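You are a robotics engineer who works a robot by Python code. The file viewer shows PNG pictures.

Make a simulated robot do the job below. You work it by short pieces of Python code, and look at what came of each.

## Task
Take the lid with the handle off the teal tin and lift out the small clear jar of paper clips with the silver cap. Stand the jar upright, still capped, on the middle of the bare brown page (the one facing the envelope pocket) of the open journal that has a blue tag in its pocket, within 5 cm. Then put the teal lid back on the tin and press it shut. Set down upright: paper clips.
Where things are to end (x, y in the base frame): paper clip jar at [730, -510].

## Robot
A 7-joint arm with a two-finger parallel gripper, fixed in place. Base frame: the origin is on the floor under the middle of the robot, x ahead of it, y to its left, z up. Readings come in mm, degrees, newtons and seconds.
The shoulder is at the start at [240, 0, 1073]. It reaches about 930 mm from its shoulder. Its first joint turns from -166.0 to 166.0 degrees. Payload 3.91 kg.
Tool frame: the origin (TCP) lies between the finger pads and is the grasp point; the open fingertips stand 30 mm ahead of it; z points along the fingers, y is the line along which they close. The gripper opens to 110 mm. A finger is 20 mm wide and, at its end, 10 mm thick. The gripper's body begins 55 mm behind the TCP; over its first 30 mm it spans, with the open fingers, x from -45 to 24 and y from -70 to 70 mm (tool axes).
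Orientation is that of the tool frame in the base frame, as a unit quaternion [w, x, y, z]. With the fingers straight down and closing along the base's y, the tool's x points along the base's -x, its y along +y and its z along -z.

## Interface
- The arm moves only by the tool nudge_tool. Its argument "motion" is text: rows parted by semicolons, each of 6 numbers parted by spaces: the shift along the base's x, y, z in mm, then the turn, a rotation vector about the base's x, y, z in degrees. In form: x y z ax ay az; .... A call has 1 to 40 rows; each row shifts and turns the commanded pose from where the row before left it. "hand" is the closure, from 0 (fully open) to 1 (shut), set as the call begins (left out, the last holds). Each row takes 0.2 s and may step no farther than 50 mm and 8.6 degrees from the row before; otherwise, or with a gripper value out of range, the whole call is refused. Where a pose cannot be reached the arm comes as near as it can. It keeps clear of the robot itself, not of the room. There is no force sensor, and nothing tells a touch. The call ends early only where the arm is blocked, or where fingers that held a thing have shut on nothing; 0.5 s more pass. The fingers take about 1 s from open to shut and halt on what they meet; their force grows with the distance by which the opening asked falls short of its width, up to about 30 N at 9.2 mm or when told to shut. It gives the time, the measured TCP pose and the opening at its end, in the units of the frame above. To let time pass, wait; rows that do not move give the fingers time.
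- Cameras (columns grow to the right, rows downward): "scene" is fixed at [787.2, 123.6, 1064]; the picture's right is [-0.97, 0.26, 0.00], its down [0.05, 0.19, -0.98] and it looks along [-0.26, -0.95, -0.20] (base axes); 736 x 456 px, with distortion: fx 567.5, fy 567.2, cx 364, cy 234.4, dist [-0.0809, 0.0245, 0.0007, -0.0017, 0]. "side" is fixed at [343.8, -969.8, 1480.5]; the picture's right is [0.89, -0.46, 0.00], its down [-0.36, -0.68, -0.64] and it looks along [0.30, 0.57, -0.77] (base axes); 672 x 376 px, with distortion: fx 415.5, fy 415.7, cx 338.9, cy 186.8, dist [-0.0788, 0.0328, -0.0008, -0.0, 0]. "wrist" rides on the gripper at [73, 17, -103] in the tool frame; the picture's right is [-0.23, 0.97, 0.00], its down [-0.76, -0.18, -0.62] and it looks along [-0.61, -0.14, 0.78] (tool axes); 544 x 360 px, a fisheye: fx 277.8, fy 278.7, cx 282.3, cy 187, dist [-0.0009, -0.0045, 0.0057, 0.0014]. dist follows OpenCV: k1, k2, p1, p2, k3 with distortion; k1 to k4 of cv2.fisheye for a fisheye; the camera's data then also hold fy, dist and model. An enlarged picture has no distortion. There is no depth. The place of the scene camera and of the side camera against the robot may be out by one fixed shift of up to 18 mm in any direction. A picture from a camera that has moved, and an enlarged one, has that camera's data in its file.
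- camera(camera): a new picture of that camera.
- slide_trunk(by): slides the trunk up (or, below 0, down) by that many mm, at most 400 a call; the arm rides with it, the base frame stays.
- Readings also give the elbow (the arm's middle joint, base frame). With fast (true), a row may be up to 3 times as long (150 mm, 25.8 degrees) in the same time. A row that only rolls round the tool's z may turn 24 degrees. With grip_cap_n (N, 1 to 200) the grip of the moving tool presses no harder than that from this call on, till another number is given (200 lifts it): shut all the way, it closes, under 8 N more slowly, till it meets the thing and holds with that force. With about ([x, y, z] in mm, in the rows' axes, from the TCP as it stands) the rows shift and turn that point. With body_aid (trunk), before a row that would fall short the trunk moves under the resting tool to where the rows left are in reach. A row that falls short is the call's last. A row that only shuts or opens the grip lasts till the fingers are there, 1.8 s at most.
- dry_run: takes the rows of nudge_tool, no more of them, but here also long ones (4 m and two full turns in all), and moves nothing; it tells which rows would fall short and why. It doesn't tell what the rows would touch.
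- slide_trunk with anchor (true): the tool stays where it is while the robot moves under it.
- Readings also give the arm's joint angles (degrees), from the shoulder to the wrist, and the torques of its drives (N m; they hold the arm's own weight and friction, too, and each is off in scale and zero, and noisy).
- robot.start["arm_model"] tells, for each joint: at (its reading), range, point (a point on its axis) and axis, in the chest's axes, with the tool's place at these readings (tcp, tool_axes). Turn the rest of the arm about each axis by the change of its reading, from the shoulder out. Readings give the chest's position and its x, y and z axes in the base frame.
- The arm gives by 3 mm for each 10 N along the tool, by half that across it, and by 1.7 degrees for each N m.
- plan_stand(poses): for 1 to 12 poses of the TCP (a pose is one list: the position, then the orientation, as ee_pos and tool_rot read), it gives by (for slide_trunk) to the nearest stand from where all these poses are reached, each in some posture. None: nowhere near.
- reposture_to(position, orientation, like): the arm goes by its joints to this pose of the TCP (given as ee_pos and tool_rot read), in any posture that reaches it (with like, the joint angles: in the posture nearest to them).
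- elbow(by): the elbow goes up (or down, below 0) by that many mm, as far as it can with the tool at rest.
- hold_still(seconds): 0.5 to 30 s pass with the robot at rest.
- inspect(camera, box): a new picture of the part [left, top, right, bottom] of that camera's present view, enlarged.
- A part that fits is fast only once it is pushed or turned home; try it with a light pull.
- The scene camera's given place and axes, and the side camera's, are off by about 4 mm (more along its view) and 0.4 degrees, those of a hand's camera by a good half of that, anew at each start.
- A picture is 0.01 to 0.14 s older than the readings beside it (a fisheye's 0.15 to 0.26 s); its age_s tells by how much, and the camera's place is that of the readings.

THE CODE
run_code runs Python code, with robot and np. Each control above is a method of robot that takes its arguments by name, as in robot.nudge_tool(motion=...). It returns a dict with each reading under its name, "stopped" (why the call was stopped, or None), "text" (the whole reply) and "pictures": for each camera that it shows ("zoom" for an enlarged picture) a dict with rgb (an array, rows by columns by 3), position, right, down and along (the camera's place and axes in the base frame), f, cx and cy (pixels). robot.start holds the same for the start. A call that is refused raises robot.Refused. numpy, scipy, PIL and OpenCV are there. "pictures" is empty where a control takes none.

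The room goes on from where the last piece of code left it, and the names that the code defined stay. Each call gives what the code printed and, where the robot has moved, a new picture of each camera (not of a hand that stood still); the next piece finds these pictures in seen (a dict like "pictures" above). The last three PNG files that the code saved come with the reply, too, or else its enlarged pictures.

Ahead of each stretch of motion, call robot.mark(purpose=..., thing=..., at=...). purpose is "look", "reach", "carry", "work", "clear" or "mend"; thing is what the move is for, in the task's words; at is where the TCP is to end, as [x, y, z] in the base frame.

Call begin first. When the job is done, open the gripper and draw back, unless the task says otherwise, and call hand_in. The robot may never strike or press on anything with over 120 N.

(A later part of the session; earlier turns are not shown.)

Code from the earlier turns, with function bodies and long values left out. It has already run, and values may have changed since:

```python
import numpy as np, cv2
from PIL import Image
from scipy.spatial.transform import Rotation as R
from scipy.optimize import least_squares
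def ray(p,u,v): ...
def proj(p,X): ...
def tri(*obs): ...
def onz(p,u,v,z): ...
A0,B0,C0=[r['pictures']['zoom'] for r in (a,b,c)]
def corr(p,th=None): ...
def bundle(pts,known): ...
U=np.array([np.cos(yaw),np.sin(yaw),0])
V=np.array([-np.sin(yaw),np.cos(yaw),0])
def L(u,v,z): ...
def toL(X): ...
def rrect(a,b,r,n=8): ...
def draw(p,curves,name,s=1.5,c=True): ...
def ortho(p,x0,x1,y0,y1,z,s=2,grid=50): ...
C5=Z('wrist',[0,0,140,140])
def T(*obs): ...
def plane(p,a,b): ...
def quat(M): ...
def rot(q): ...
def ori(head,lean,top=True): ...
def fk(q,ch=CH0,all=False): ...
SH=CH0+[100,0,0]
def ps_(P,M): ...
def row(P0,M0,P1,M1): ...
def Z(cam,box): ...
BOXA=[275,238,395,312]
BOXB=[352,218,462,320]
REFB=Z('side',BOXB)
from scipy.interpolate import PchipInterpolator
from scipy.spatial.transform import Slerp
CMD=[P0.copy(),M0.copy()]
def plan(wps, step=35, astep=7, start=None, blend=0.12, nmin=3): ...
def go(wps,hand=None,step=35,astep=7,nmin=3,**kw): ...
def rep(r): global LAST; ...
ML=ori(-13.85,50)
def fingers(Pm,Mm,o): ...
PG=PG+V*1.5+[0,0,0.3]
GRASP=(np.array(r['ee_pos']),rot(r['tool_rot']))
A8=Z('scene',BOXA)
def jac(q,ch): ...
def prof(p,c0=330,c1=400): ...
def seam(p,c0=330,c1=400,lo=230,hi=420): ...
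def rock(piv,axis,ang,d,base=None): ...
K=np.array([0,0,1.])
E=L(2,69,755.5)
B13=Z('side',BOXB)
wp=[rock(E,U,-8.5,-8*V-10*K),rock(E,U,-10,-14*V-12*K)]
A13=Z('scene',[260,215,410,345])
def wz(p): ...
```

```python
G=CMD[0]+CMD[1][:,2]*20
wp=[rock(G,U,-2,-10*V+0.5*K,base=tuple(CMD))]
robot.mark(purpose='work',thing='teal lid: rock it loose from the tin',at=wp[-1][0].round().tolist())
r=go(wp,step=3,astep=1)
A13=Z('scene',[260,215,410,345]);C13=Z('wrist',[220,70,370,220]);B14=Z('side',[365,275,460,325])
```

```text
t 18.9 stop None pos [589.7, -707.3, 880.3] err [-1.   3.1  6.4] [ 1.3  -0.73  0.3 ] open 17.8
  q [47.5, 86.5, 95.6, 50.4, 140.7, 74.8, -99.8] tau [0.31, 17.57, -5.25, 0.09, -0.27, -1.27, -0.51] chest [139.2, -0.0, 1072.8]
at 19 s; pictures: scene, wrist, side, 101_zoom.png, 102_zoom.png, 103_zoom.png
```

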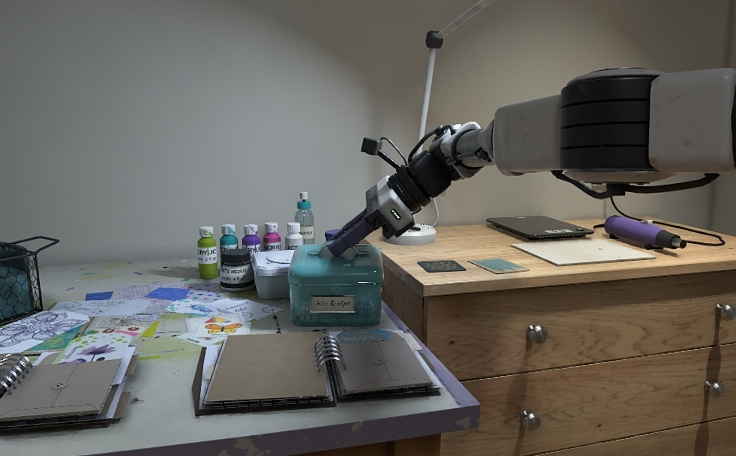

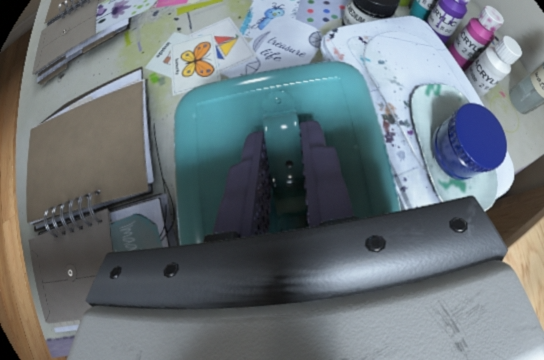

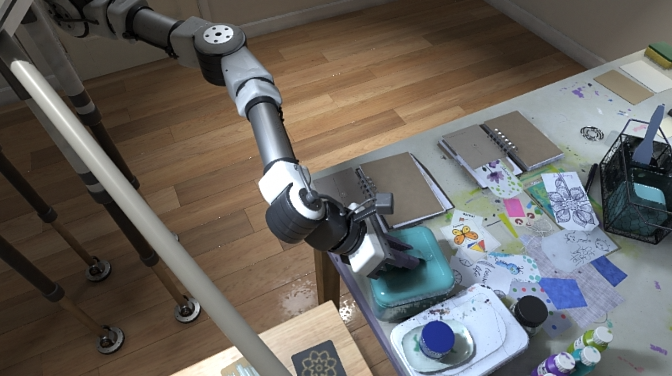

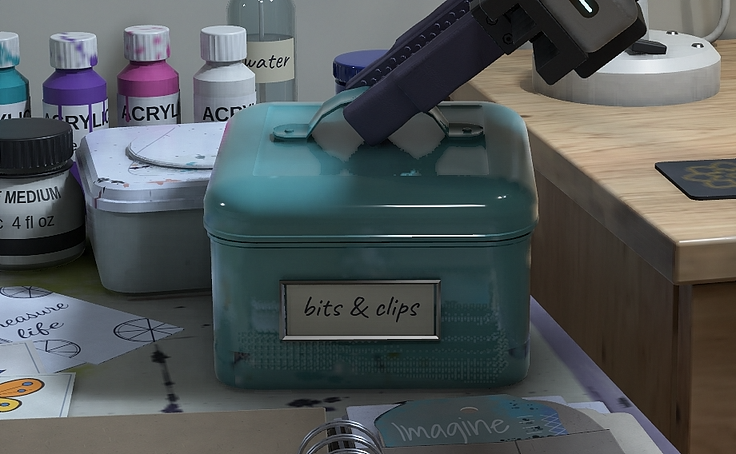

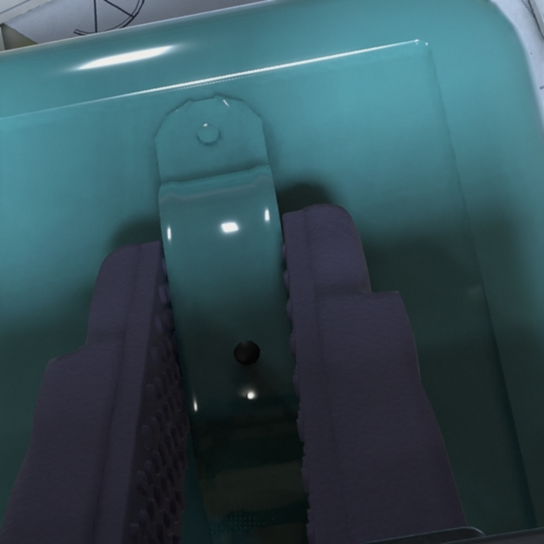

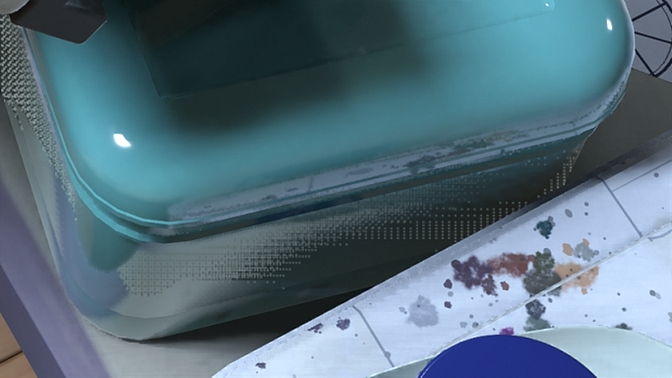

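```python
G0=PG+ML[:,2]*20
wp=[rock(G0,U,-8,3*V+8*K),rock(G0,U,-4.5,4*V+3*K),rock(G0,U,-4.5,4*V-1.5*K)]
robot.mark(purpose='mend',thing='teal tin: stand it level again',at=wp[-1][0].round().tolist())
r=go(wp,step=5,astep=2)
A16=Z('scene',[260,215,410,345]);C16=Z('wrist',[220,70,370,220]);A17=Z('scene',BOXA);print(seam(A17))
```

```text
t 20.6 stop None pos [591.6, -702.6, 880.1] err [-0.7  1.3  6.5] [-0.71 -0.18 -0.09] open 17.8
  q [49.0, 87.0, 96.3, 47.8, 138.9, 77.0, -94.6] tau [-0.31, 17.28, -4.24, 0.58, -0.06, -0.52, 0.29] chest [139.2, 0.1, 1072.9]
[(272.2, 17), (274.9, -21), (276.6, 5), (283.1, -33), (285.5, 16), (292.0, -10), (294.6, 11), (345.9, -7), (349.0, -4), (351.4, 16), (356.1, -14), (359.0, 16), (381.1, -5), (412.9, 8)]
at 21 s; pictures: scene, wrist, side, 106_zoom.png, 107_zoom.png, 108_zoom.png
```

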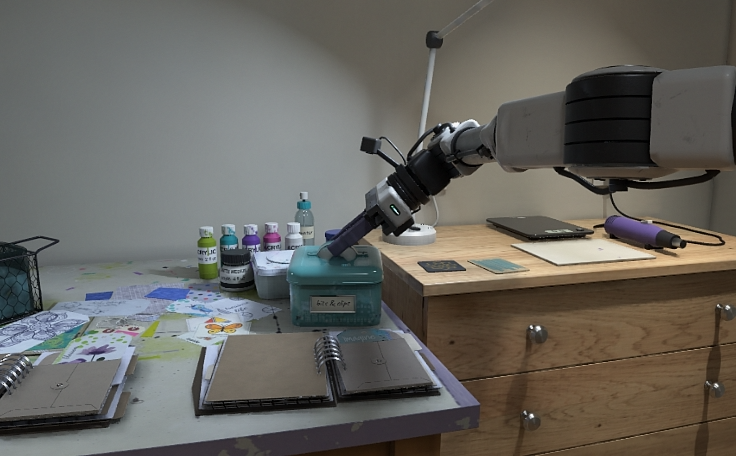

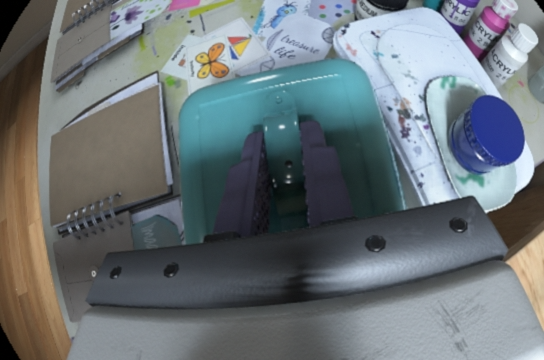

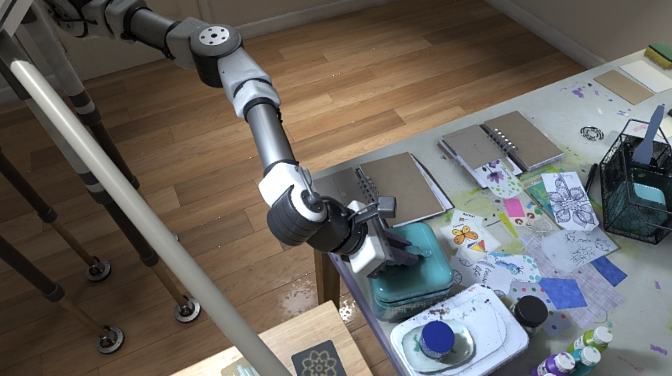

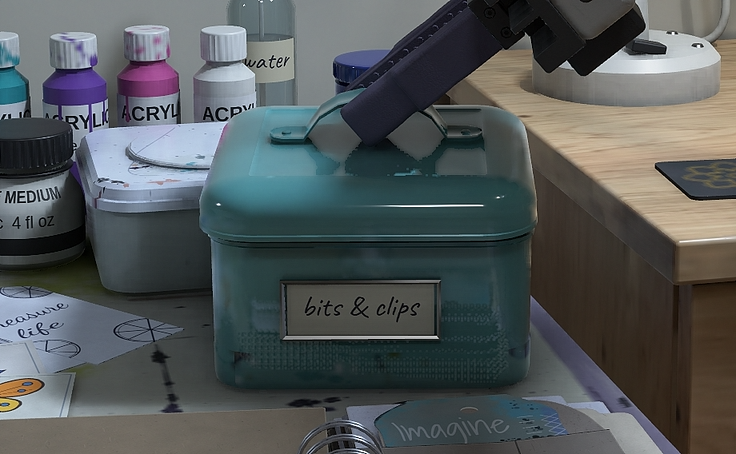

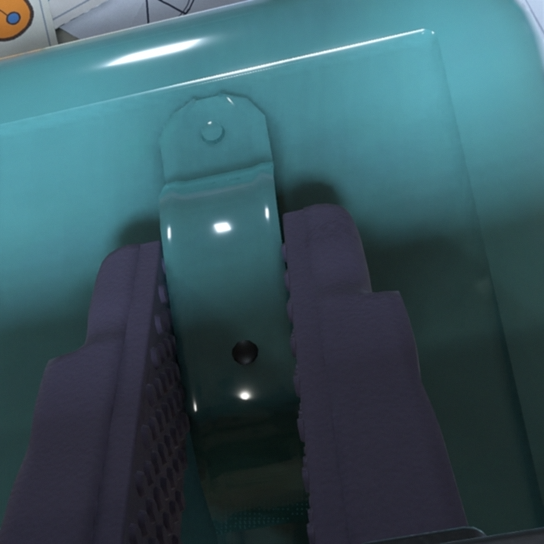

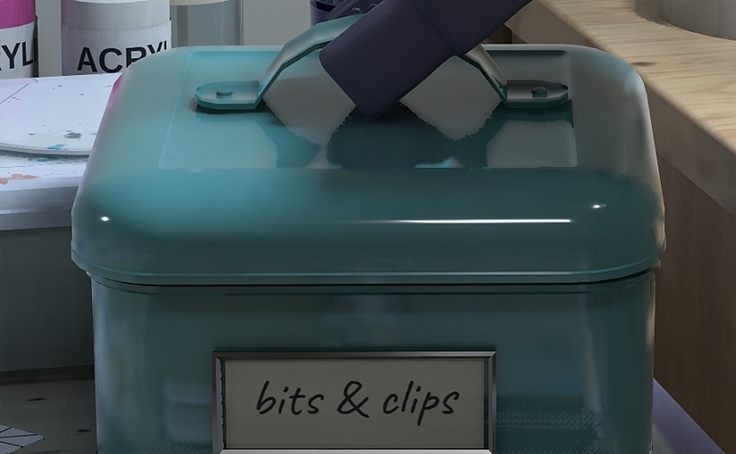

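```python
B16=Z('side',[365,275,460,325]);B17=Z('side',BOXB)
Image.fromarray(np.vstack([REFB['rgb'],B17['rgb']])).save('a.png');Image.fromarray(B16['rgb']).save('b.png')
```

```text
at 21 s; pictures: a.png, b.png
```

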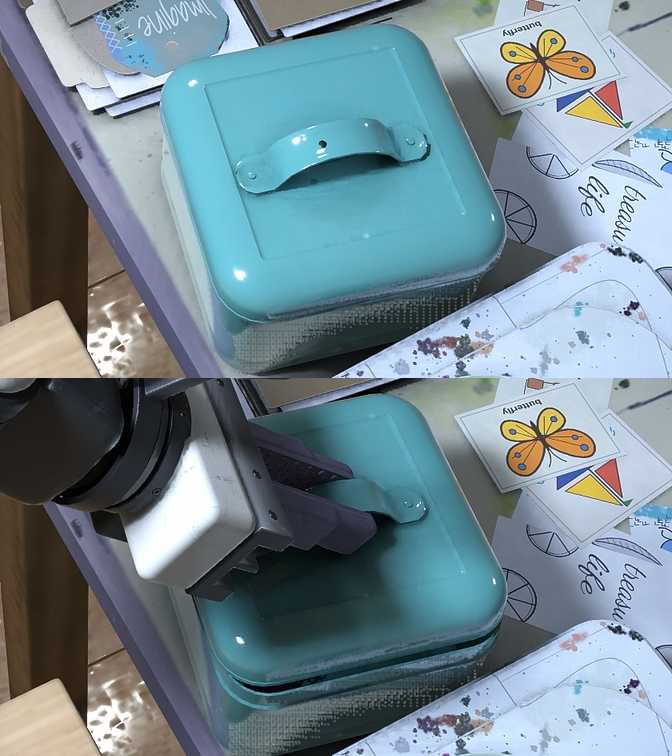

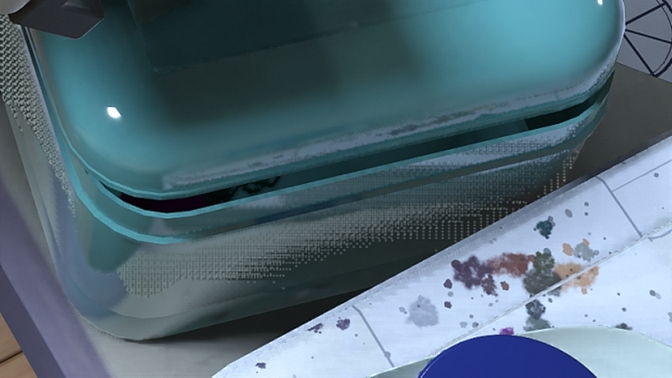

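```python
wp=[rock(G0,U,-4.5,4*V+20*K),rock(G0,U,-2,4*V+60*K)]
robot.mark(purpose='carry',thing='teal lid: lift it off the tin',at=wp[-1][0].round().tolist())
r=go(wp,step=12,astep=2)
A18=Z('scene',[260,195,410,345]);C18=Z('wrist',[220,70,370,220]);B18=Z('side',[352,218,462,330])
```

```text
t 23.2 stop None pos [590.5, -704.3, 934.4] err [-1.7  0.1 -0.7] [ 0.1  -0.19 -0.07] open 17.8
  q [50.6, 91.3, 94.8, 45.5, 135.8, 81.1, -88.2] tau [-1.01, 23.8, -5.34, -0.54, 1.2, -0.1, 0.0] chest [140.0, 0.1, 1073.6]
at 23 s; pictures: scene, wrist, side, 113_zoom.png, 114_zoom.png, 115_zoom.png
```

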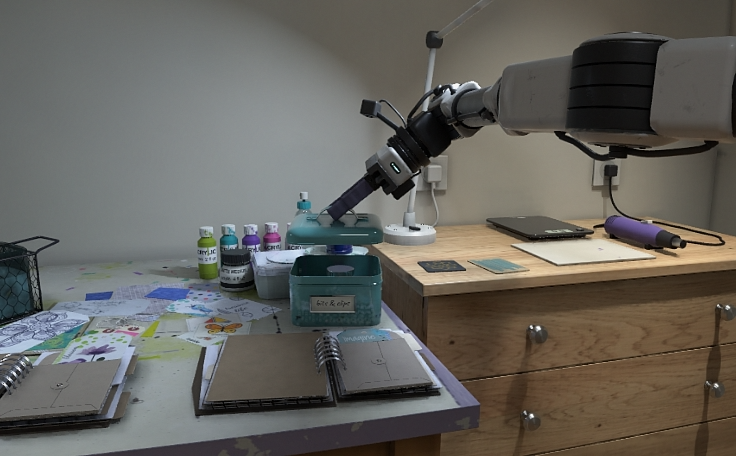

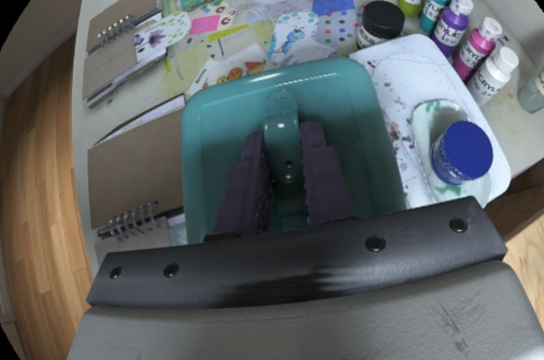

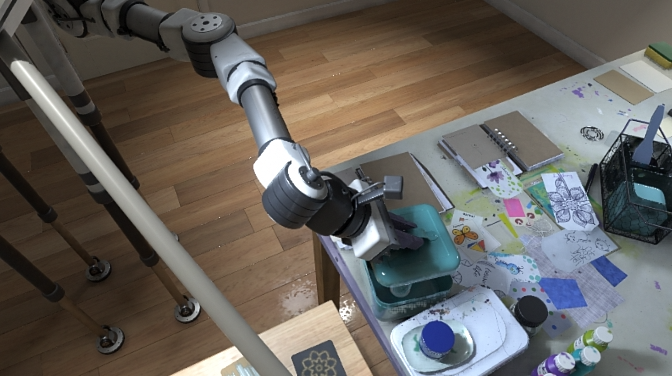

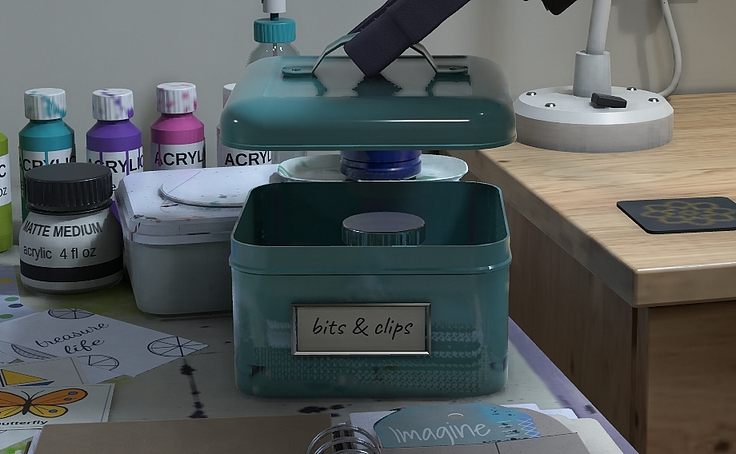

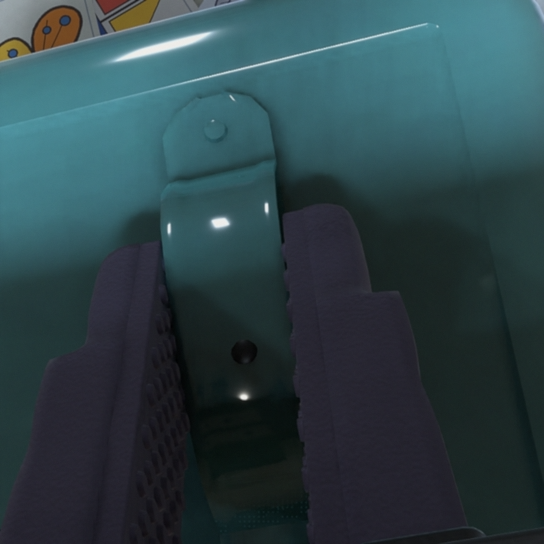

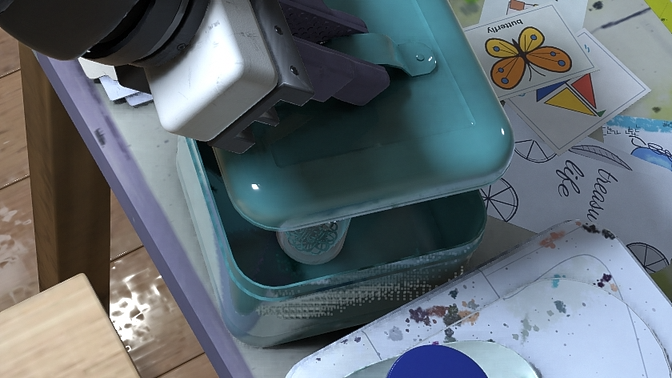

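```python
def onv(p,u,v,vv):
    o,d=ray(corr(p),u,v);t=(L(0,vv,0)-o)@V/(d@V);return toL(o+t*d)
print('skirt',onv(A8,365,287.8,72),'bottom',onv(A0,370,392,68))
B19=Z('side',[270,290,380,376]);A19=Z('scene',[405,245,485,300])
Mlev=R.from_rotvec(U*np.radians(-0.7)).as_matrix()@ML
def Rz(a): return R.from_rotvec([0,0,np.radians(a)]).as_matrix()
LIDC=L(1.7,4.5,821.5)   # centre of the skirt's lower edge when it was gripped
OFF=GRASP[0]-LIDC
def lidpose(c,head): Rr=Rz(head+13.85);return (np.array(c,float)+Rr@OFF,Rr@Mlev)
REST=np.array([413,-785,798.])
wp=[lidpose([500,-735,885],-50),lidpose(REST+[3,3,40],-83),lidpose(REST+[0,0,10],-85)]
m,PP,MM=plan(wp);print(len(PP),robot.dry_run(motion=m+'; 0 0 -12 0 0 0')['text'])
for P,M in zip(PP,MM): print(P.round(),np.linalg.norm(P-205*M[:,2]-SH).round())
```

```text
skirt [  1.3  72.  821.7] bottom [3.000e-01 6.800e+01 7.541e+02]
14 every row is in reach
[ 592. -704.  935.] 692.0
[ 585. -705.  936.] 686.0
[ 570. -707.  936.] 673.0
[ 549. -710.  937.] 657.0
[ 528. -714.  937.] 643.0
[ 509. -719.  938.] 632.0
[ 490. -724.  938.] 624.0
[ 472. -730.  936.] 618.0
[ 452. -739.  931.] 616.0
[ 433. -749.  921.] 619.0
[ 418. -759.  909.] 623.0
[ 409. -765.  893.] 630.0
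[ 407. -768.  874.] 634.0
[ 406. -769.  861.] 636.0
at 23 s; pictures: scene, wrist, side, 117_zoom.png, 118_zoom.png
```

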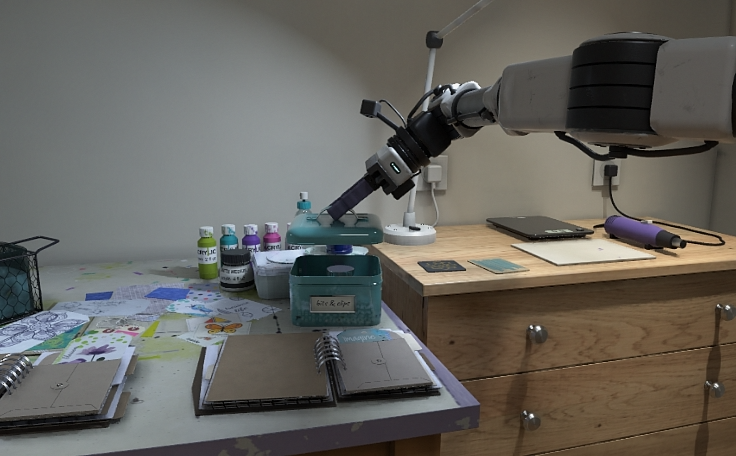

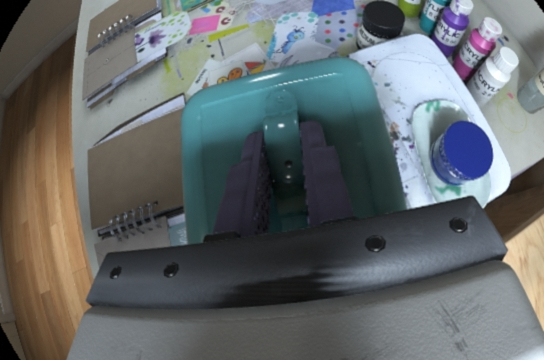

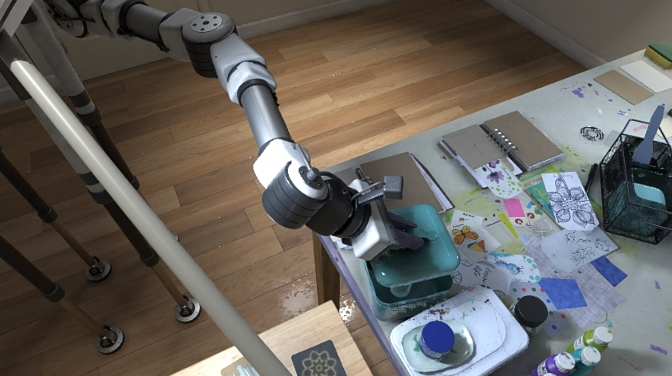

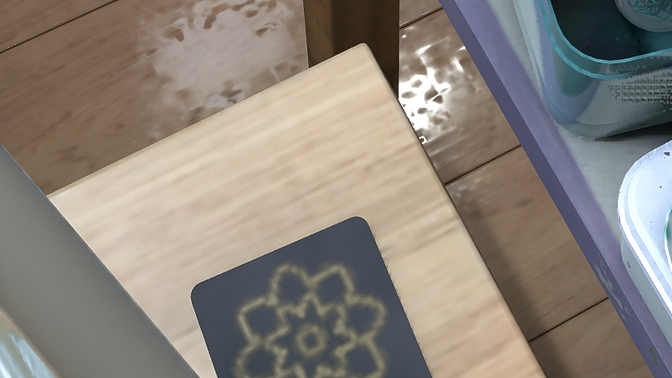

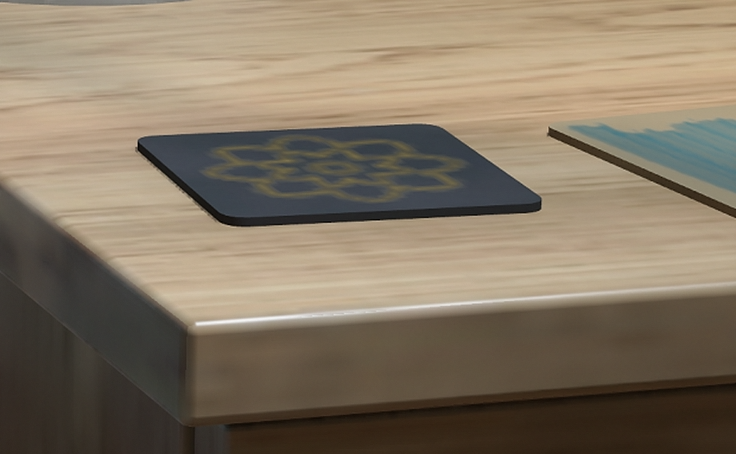

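```python
st=T((A19,333,168),(B19,311,340),(C5,280,408));print(st)
REST=np.array([412,-786,st[0][2]-2.])
wp=[lidpose([500,-735,885],-50),lidpose(REST+[3,3,40],-83),lidpose(REST+[0,0,12],-85)]
def go2(segs,hand=None,**kw):
    # several stretches with their own pace in one call
    ms=[];cur=tuple(CMD)
    for wps,step,astep in segs:
        m,PP,MM=plan(wps,step,astep,start=cur);ms.append(m);cur=(PP[-1],MM[-1])
    if hand is not None: kw['hand']=hand
    r=robot.nudge_tool(motion='; '.join(ms),**kw);CMD[0],CMD[1]=cur[0].copy(),cur[1].copy();rep(r);return r
def plan_v(wps,steps,astep=7):
    # one flowing path; steps[i] is the pace (mm a row) on leg i
    W=[tuple(CMD)]+list(wps)
    Ps=np.array([w[0] for w in W],float);Rs=R.from_matrix([w[1] for w in W])
    c=[max(np.linalg.norm(Ps[i+1]-Ps[i])/steps[i],np.degrees((Rs[i+1]*Rs[i].inv()).magnitude())/astep,1e-3) for i in range(len(W)-1)]
    s=np.r_[0,np.cumsum(c)];n=max(3,int(np.ceil(s[-1]+2)))
    w=np.minimum(1,np.minimum(np.arange(1,n+1),np.arange(n,0,-1))/3.)
    t=np.clip(np.r_[0,np.cumsum(w)]/w.sum()*s[-1],0,s[-1])
    PP=PchipInterpolator(s,Ps)(t);MM=Slerp(s,Rs)(t).as_matrix()
    return '; '.join(row(PP[i],MM[i],PP[i+1],MM[i+1]) for i in range(n)),PP,MM
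def gov(wps,steps,astep=7,hand=None,**kw):
    m,PP,MM=plan_v(wps,steps,astep)
    if hand is not None: kw['hand']=hand
    r=robot.nudge_tool(motion=m,**kw);CMD[0],CMD[1]=PP[-1].copy(),MM[-1].copy();rep(r);return r
wp.append(lidpose(REST+[0,0,-0.5],-85))
robot.mark(purpose='carry',thing='teal lid: rest it on the dresser',at=wp[-1][0].round().tolist())
r=gov(wp,[32,30,18,6])
A20=Z('scene',[380,215,510,300]);C20=Z('wrist',[220,70,370,220])
```

```text
(array([ 397.9, -789.9,  798.6]), [1.1, 1.3, 2.4])
t 26.6 stop None pos [404.8, -768.6, 850.5] err [-0.7  0.9  1.7] [0.02 0.03 0.21] open 17.8
  q [41.9, 83.4, 95.2, 67.7, 124.4, 39.5, -41.6] tau [-0.72, 20.56, -8.31, -0.12, 0.64, -0.63, 0.0] chest [139.9, 0.2, 1073.6]
at 27 s; pictures: scene, wrist, side, 122_zoom.png, 123_zoom.png
```

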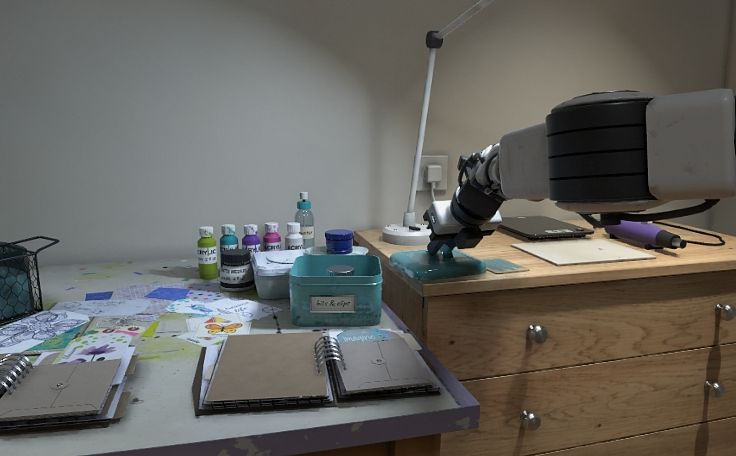

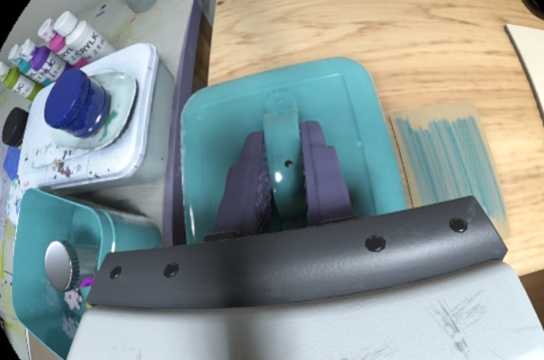

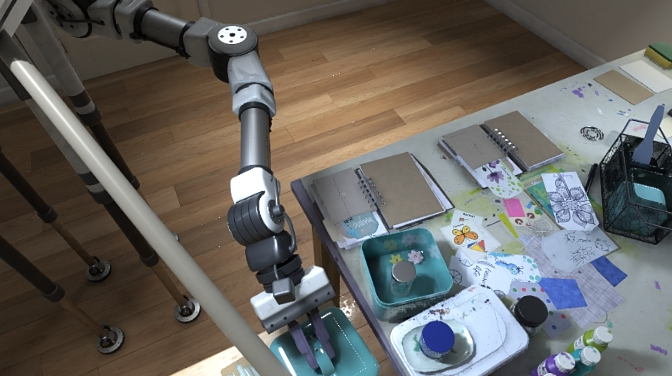

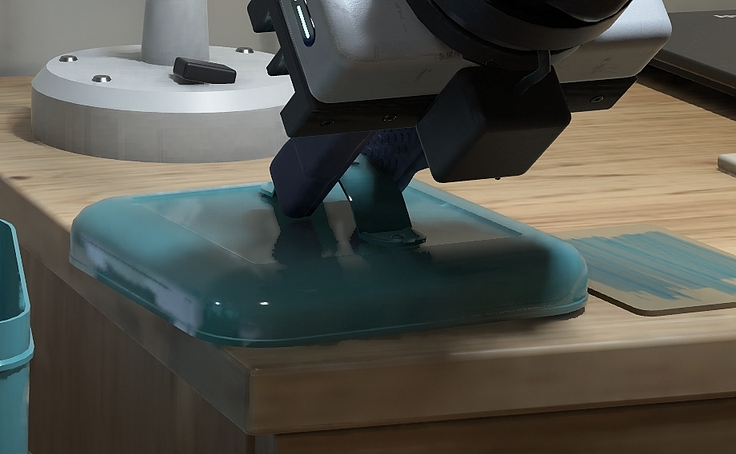

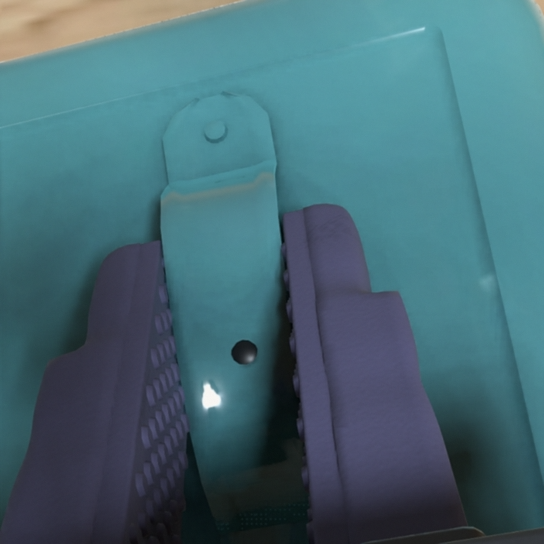

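```python
LIDREST=(np.array(LAST['ee_pos']),rot(LAST['tool_rot']));LIDCMD=(CMD[0].copy(),CMD[1].copy())
A21=Z('scene',BOXA);B21=Z('side',[352,222,462,312]);C21=Z('wrist',[5,180,135,360])
```

```text
at 27 s; pictures: 125_zoom.png, 126_zoom.png, 127_zoom.png
```

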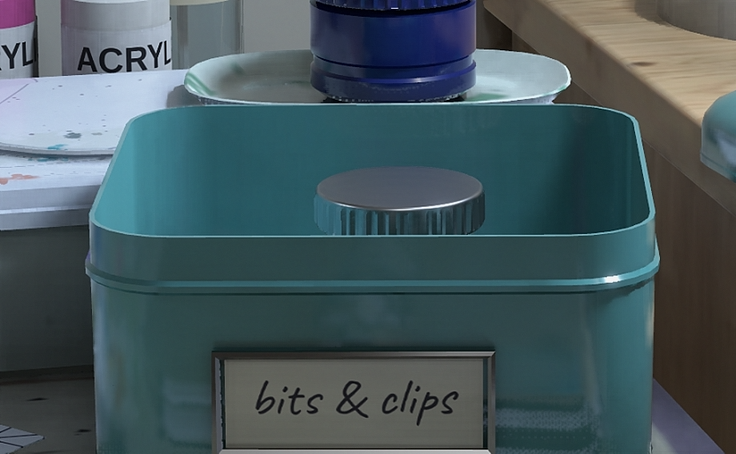

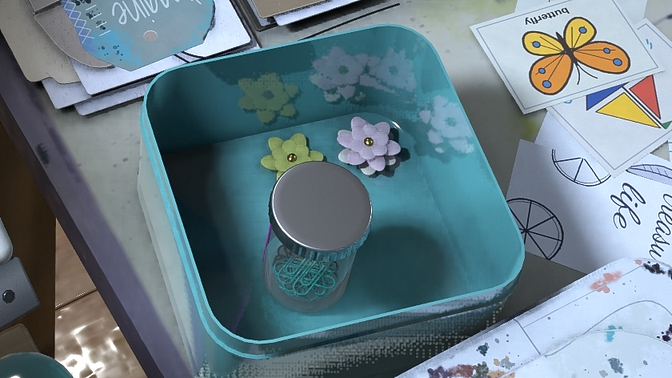

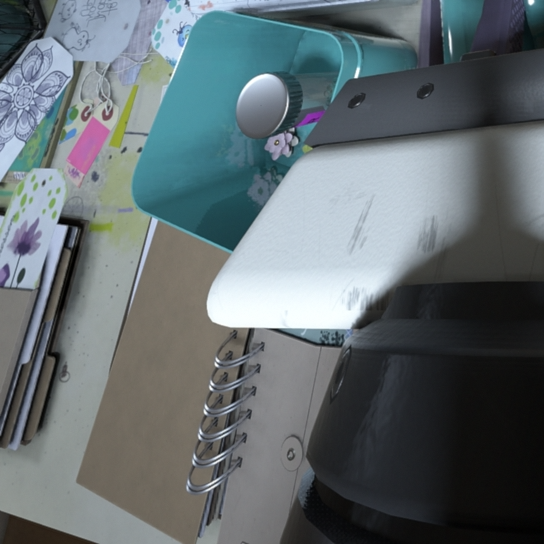

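```python
cap=T((A21,399.5,187.5),(B21,321.5,206),(C21,262,105));print(cap,toL(cap[0]),T((A21,399.5,187.5),(B21,321.5,206)))
zc=cap[0][2]
print('cap dia',np.linalg.norm(onz(corr(A21),314,190,zc)-onz(corr(A21),485,190,zc)))
def sd(u,v,a,b,r):
    qx,qy=abs(u)-(a-r),abs(v)-(b-r);return np.hypot(max(qx,0),max(qy,0))+min(max(qx,qy),0)-r
rimobs=[(A21,uv) for uv in [(200,236.5),(370,236.5),(540,235.5),(610,232),(645,223),(655,208),(646,162),(636,119),(600,107),(400,104),(200,105),(150,111),(127,124),(108,170),(90,215),(110,231)]]+\
[(B21,uv) for uv in [(143,100),(160,73),(270,46),(385,24),(420,33),(439,57),(480,145),(524,243),(520,270),(495,290),(380,317),(265,344),(230,336),(207,305),(175,205)]]
def fitrim(obs,x0=[1.7,4.5,0,833,68,65,20]):
    def res(x):
        o=[]
        for p,uv in obs:
            oo,d=ray(corr(p),*uv);X=oo+d*(x[3]-oo[2])/d[2]-L(x[0],x[1],0);X=Rz(-x[2])@X
            o.append(sd(X@U,X@V,*x[4:]))
        return o
    s=least_squares(res,x0,loss='soft_l1');print(s.x.round(2),np.round(s.fun,1));return s.x
rim=fitrim(rimobs)
def rimcurve(x): return [L(x[0],x[1],x[3])+Rz(x[2])@(U*u+V*v) for u,v in rrect(*x[4:])]
draw(A21,[rimcurve(rim)],'a.png');draw(B21,[rimcurve(rim)],'b.png');draw(C21,[rimcurve(rim)],'c.png')
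```

```text
(array([ 598.7, -718.4,  824.9]), [0.6, 1.3, 1.6]) [ -4.6  -8.4 824.9] (array([ 598.3, -719.3,  824.1]), [0.1, 0.1])
cap dia 43.318010111269
[3.8000e-01 6.6000e-01 4.3000e-01 8.3252e+02 6.7330e+01 6.5660e+01
 2.0840e+01] [ 0.1  0.2 -0.6 -1.2 -0.5  0.3  0.4  0.5  0.3  0.  -1.  -0.5 -0.2  0.1
  0.3  1.1  0.   0.5  0.6 -0.4  0.2 -0.1 -0.1 -0.1 -0.1  0.5  0.1  0.
  0.2 -0.3 -0.6]
at 27 s; pictures: a.png, b.png, c.png
```

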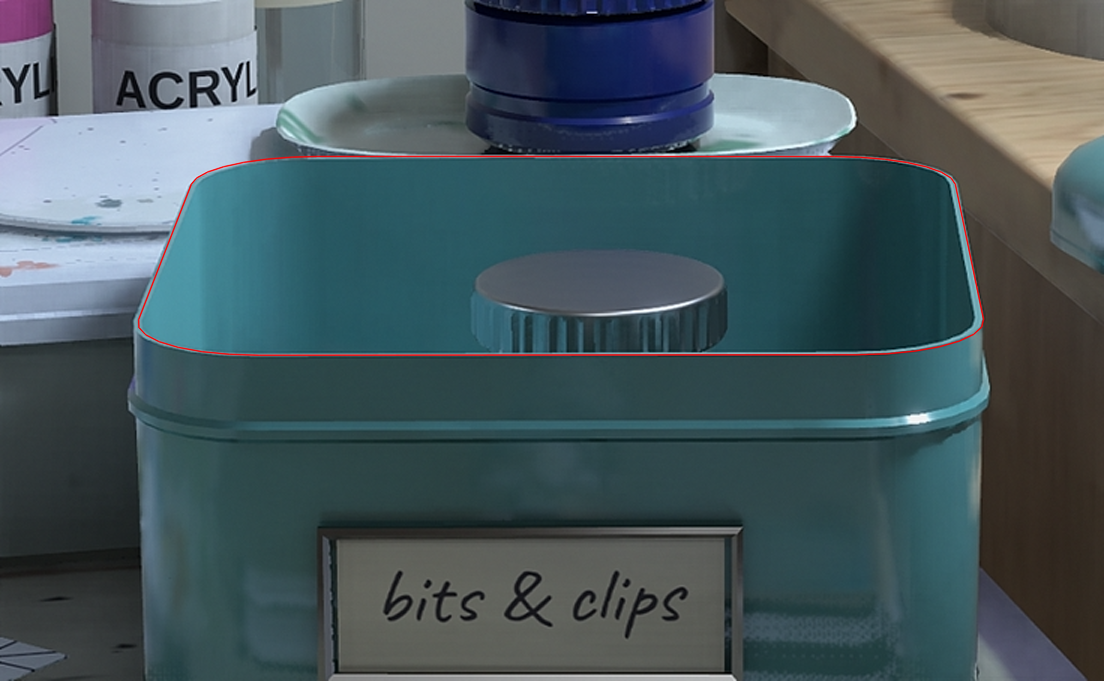

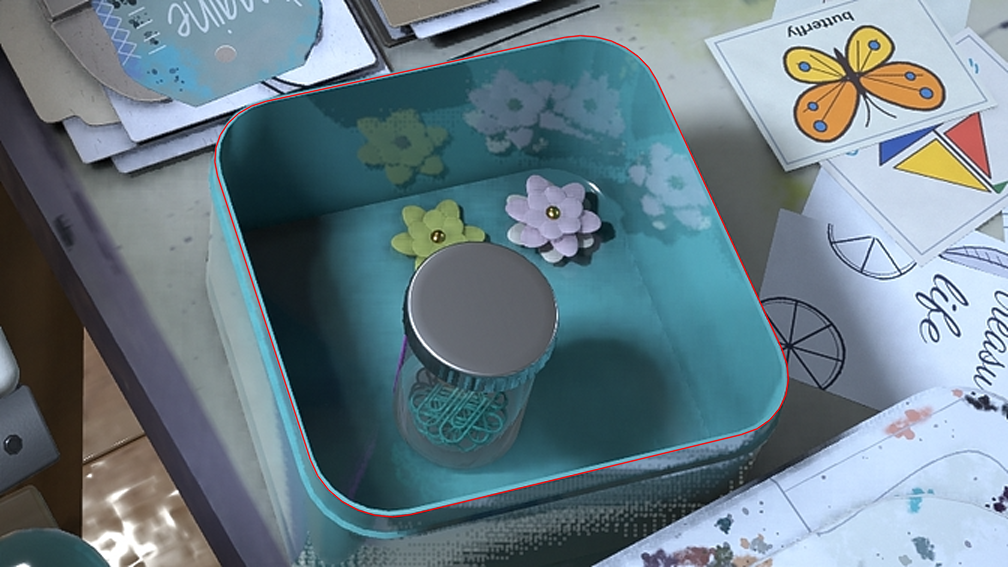

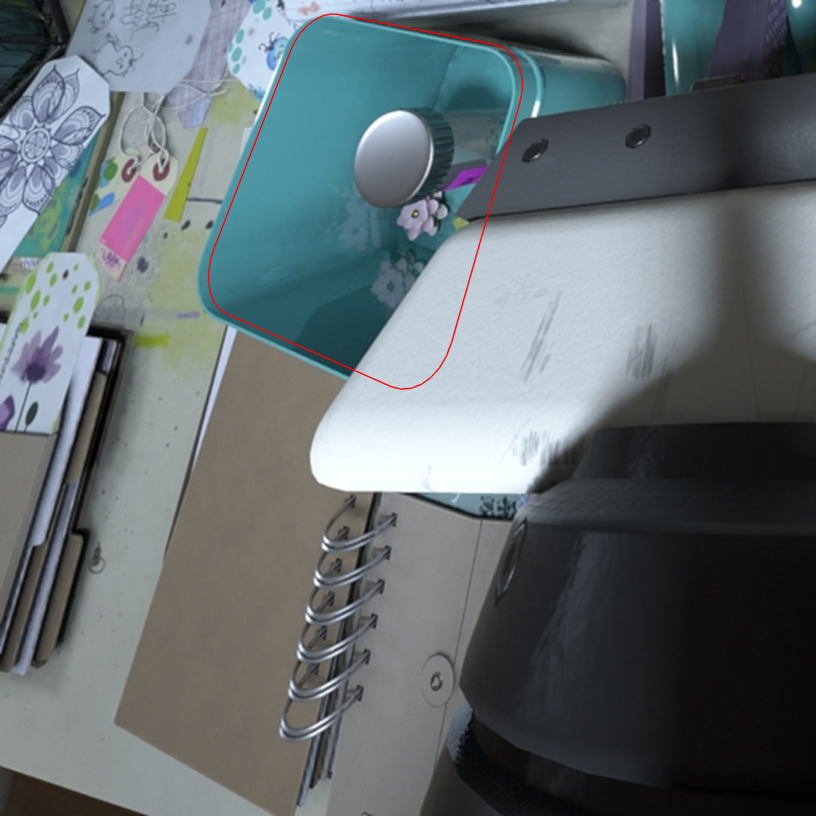

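```python
JAR=np.array([598.3,-719.3,811.]);MJ=ori(-63.5,30);PJ=JAR-MJ[:,2]*12
PREJ=PJ-MJ[:,2]*25+K*45
robot.mark(purpose='clear',thing='teal lid',at=(CMD[0]+2*K).round().tolist())
r=go([(CMD[0]+2*K,CMD[1])],hand=0.43)
wp=[(CMD[0]+[6,12,45],ori(-83,48)),(np.array([500,-722,912.]),ori(-73,39)),(PREJ,MJ)]
m,PP,MM=plan_v(wp,[25,35,30]);print(robot.dry_run(motion=m+'; '+row(PREJ,MJ,PJ,MJ))['text'])
assert r['opening']>40
robot.mark(purpose='reach',thing='jar of paper clips',at=PJ.round().tolist())
r=gov(wp,[25,35,30])
C22=Z('wrist',[200,50,400,250]);print(proj(corr(C22),[598.3,-719.3,824.1]))
A22=Z('scene',[380,215,510,300]);B22=Z('side',[255,290,395,376])
```

```text
t 28.0 stop None pos [405.1, -768.3, 850.7] err [-0.4  1.2 -0.1] [0.02 0.03 0.21] open 63.0
  q [41.9, 83.4, 95.1, 67.7, 124.4, 39.5, -41.7] tau [-1.46, 21.25, -8.49, 0.18, 0.43, -0.5, 0.09] chest [139.9, 0.2, 1073.6]
every row is in reach
t 30.5 stop None pos [588.2, -701.8, 887.7] err [-1.8  0.9 -0.3] [-0.22 -0.29 -0.22] open 63.0
  q [38.3, 89.6, 90.8, 50.6, 103.9, 62.0, -28.8] tau [-1.93, 23.04, -6.21, -0.2, 0.56, -0.56, 0.02] chest [139.9, 0.2, 1073.6]
[[235.83614671 255.23040948]]
at 30 s; pictures: scene, wrist, side, 131_zoom.png, 132_zoom.png, 133_zoom.png
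```

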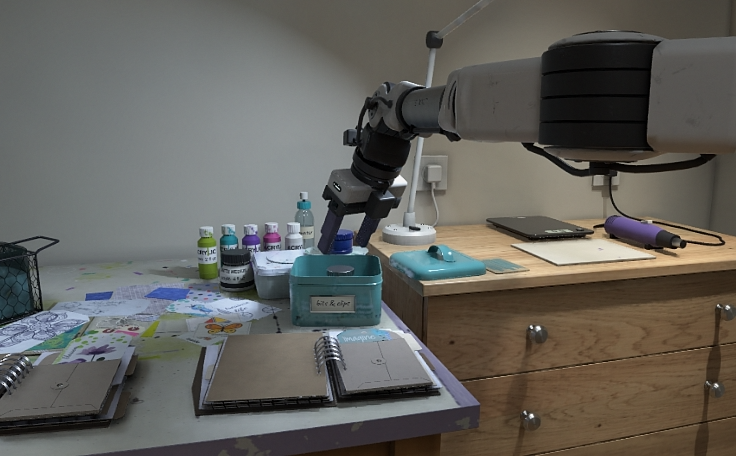

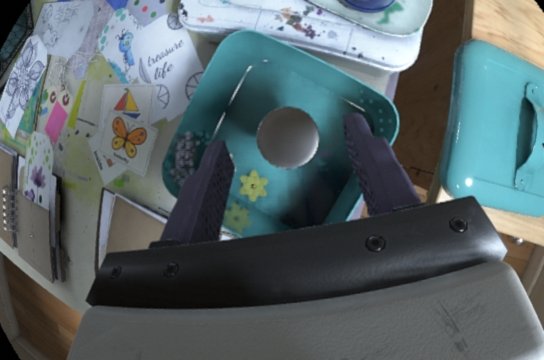

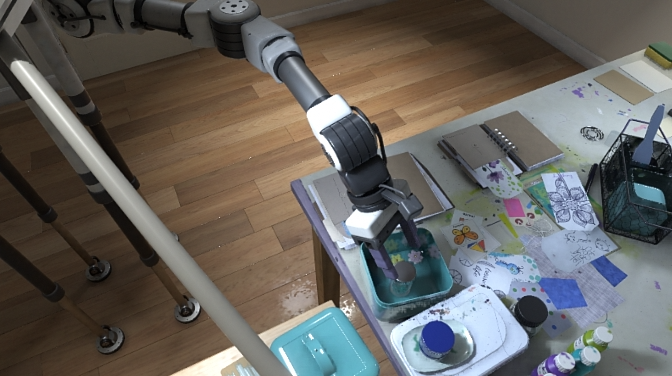

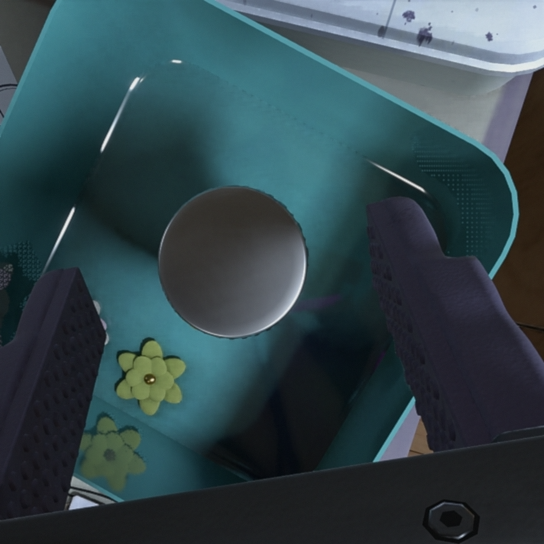

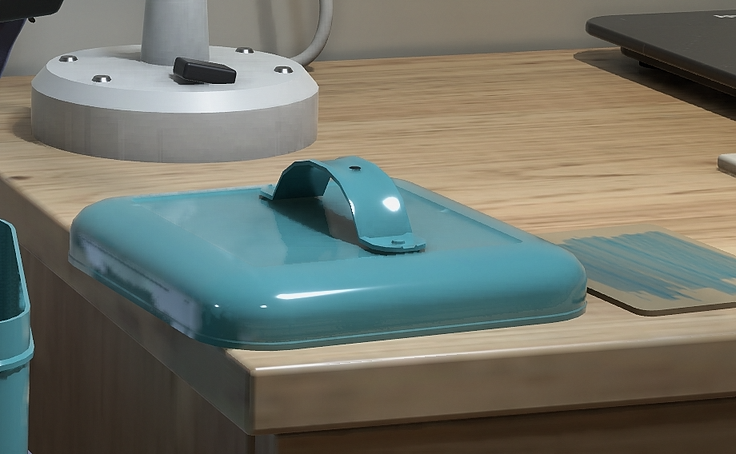

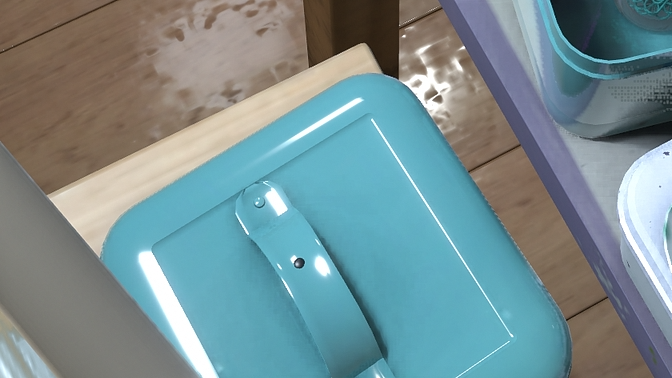

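```python
c=onz(corr(C22),233.5,262,824.1);print(c)
JAR=np.r_[(c+MJ[:,1]*0.8)[:2],811.];PJ=JAR-MJ[:,2]*12+[1.0,-0.4,0]
robot.mark(purpose='reach',thing='jar of paper clips',at=PJ.round().tolist())
r=go([(PJ,MJ)],step=20)
C23=Z('wrist',[200,50,400,250])
assert r['stopped'] is None and np.linalg.norm(np.array(r['ee_pos'])-PJ)<4
r=robot.nudge_tool(motion='0 0 0 0 0 0',hand=1.0,grip_cap_n=20);rep(r)
JG=(np.array(r['ee_pos']),rot(r['tool_rot']))
C24=Z('wrist',[200,50,400,250]);A24=Z('scene',[270,215,410,310])
```

```text
[ 598.4 -717.3  824.1]
t 32.2 stop None pos [594.4, -712.2, 821.2] err [-1.6  0.5 -0.2] [-0.32 -0.39 -0.17] open 63.0
  q [42.1, 84.2, 92.3, 42.5, 105.0, 56.3, -25.5] tau [-0.18, 22.69, -5.35, -0.17, 0.35, -0.56, 0.11] chest [139.9, 0.2, 1073.6]
t 33.8 stop None pos [594.3, -712.2, 821.2] err [-1.7  0.5 -0.2] [-0.15 -0.37 -0.25] open 41.9
  q [42.1, 84.2, 92.3, 42.5, 105.0, 56.3, -25.5] tau [-0.89, 22.75, -5.62, 0.02, 0.44, -0.5, 0.04] chest [139.9, 0.2, 1073.6]
at 34 s; pictures: scene, wrist, side, 136_zoom.png, 138_zoom.png, 139_zoom.png
```

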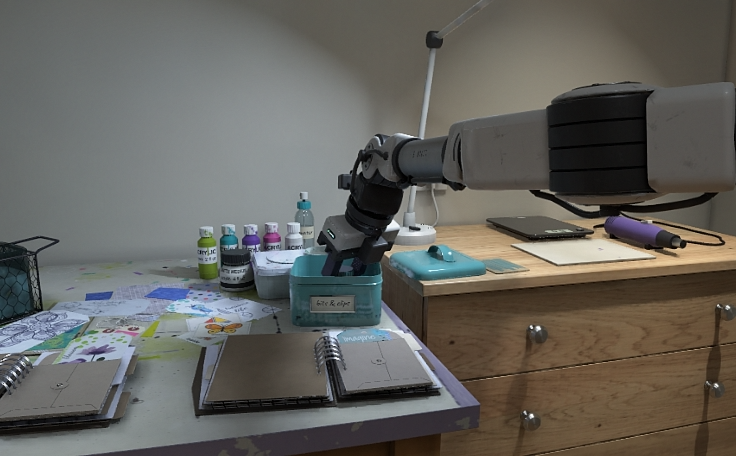

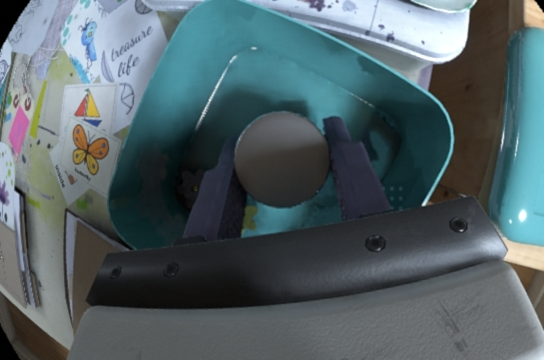

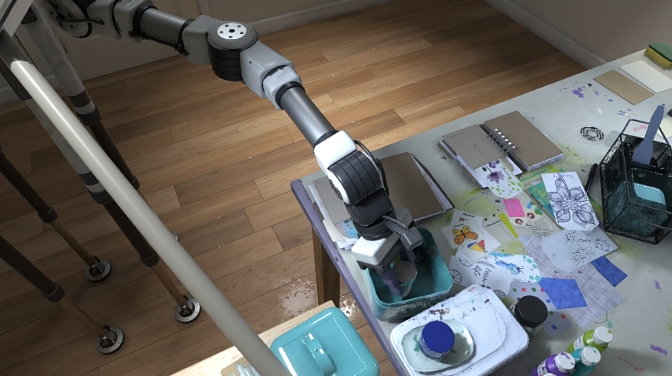

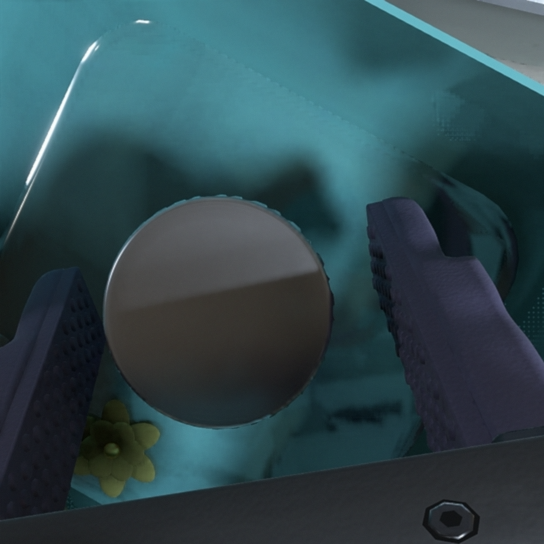

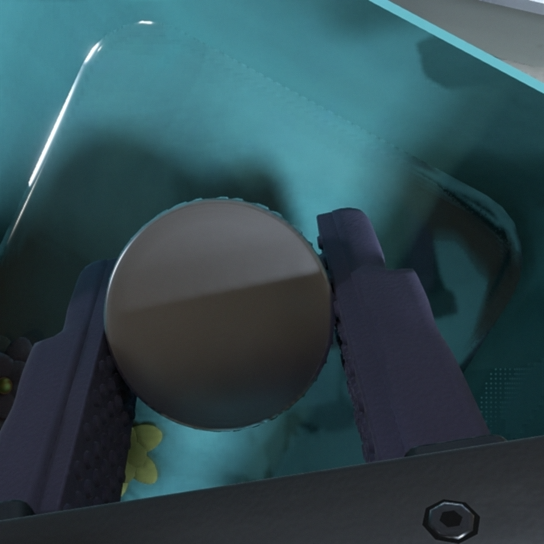

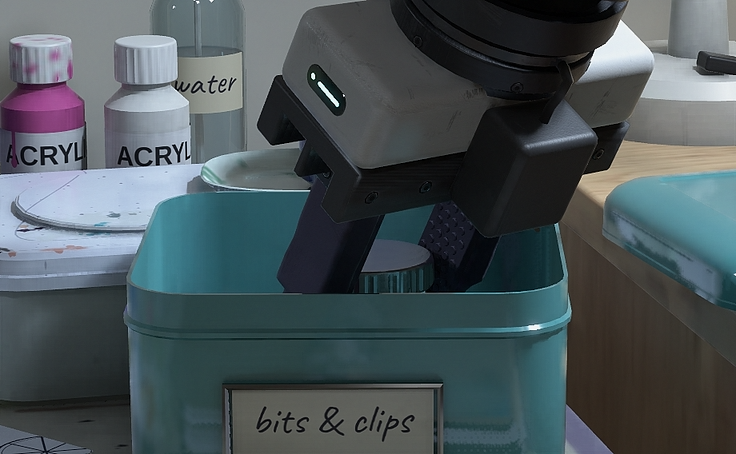

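```python
JOFF=PJ-JAR
def jarpose(xy,dz,dyaw): return (np.r_[xy,811+dz]+Rz(dyaw)@JOFF,Rz(dyaw)@MJ)
TG=np.array([729,-512.])
wp=[jarpose(JAR[:2]+[1,4],70,0),jarpose(JAR[:2]+[14,28],108,0),jarpose([675,-598],108,5),jarpose(TG+[-6,-8],60,8),jarpose(TG,25,8)]
m,PP,MM=plan_v(wp,[22,28,35,30,16]);print(robot.dry_run(motion=m)['text']);print((PP-PJ).round())
robot.mark(purpose='carry',thing='jar of paper clips to the bare brown page',at=jarpose(TG,14,8)[0].round().tolist())
r=gov(wp,[22,28,35,30,16])
C25=Z('wrist',[200,50,400,250]);A25=Z('scene',[205,275,345,385]);B25=Z('side',[350,125,470,230])
```

```text
every row is in reach
[[  0.   0.   0.]
 [  0.   0.   7.]
 [  0.   0.  21.]
 [  0.   2.  43.]
 [  1.   3.  65.]
 [  5.  11.  91.]
 [ 15.  29. 108.]
 [ 31.  54. 108.]
 [ 53.  85. 108.]
 [ 74. 115. 108.]
 [ 91. 141. 103.]
 [107. 169.  89.]
 [120. 190.  71.]
 [126. 199.  55.]
 [129. 204.  40.]
 [130. 205.  30.]
 [131. 205.  25.]]
t 37.5 stop None pos [725.0, -507.6, 845.3] err [-1.6 -0.3 -1.1] [ 0.19 -0.09 -0.07] open 41.9
  q [5.5, 87.4, 94.4, 78.3, 107.9, 59.4, -33.5] tau [-0.93, 19.64, -9.17, -0.14, 0.43, -0.42, 0.07] chest [139.9, 0.2, 1073.7]
at 37 s; pictures: scene, wrist, side, 143_zoom.png, 144_zoom.png, 145_zoom.png
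```

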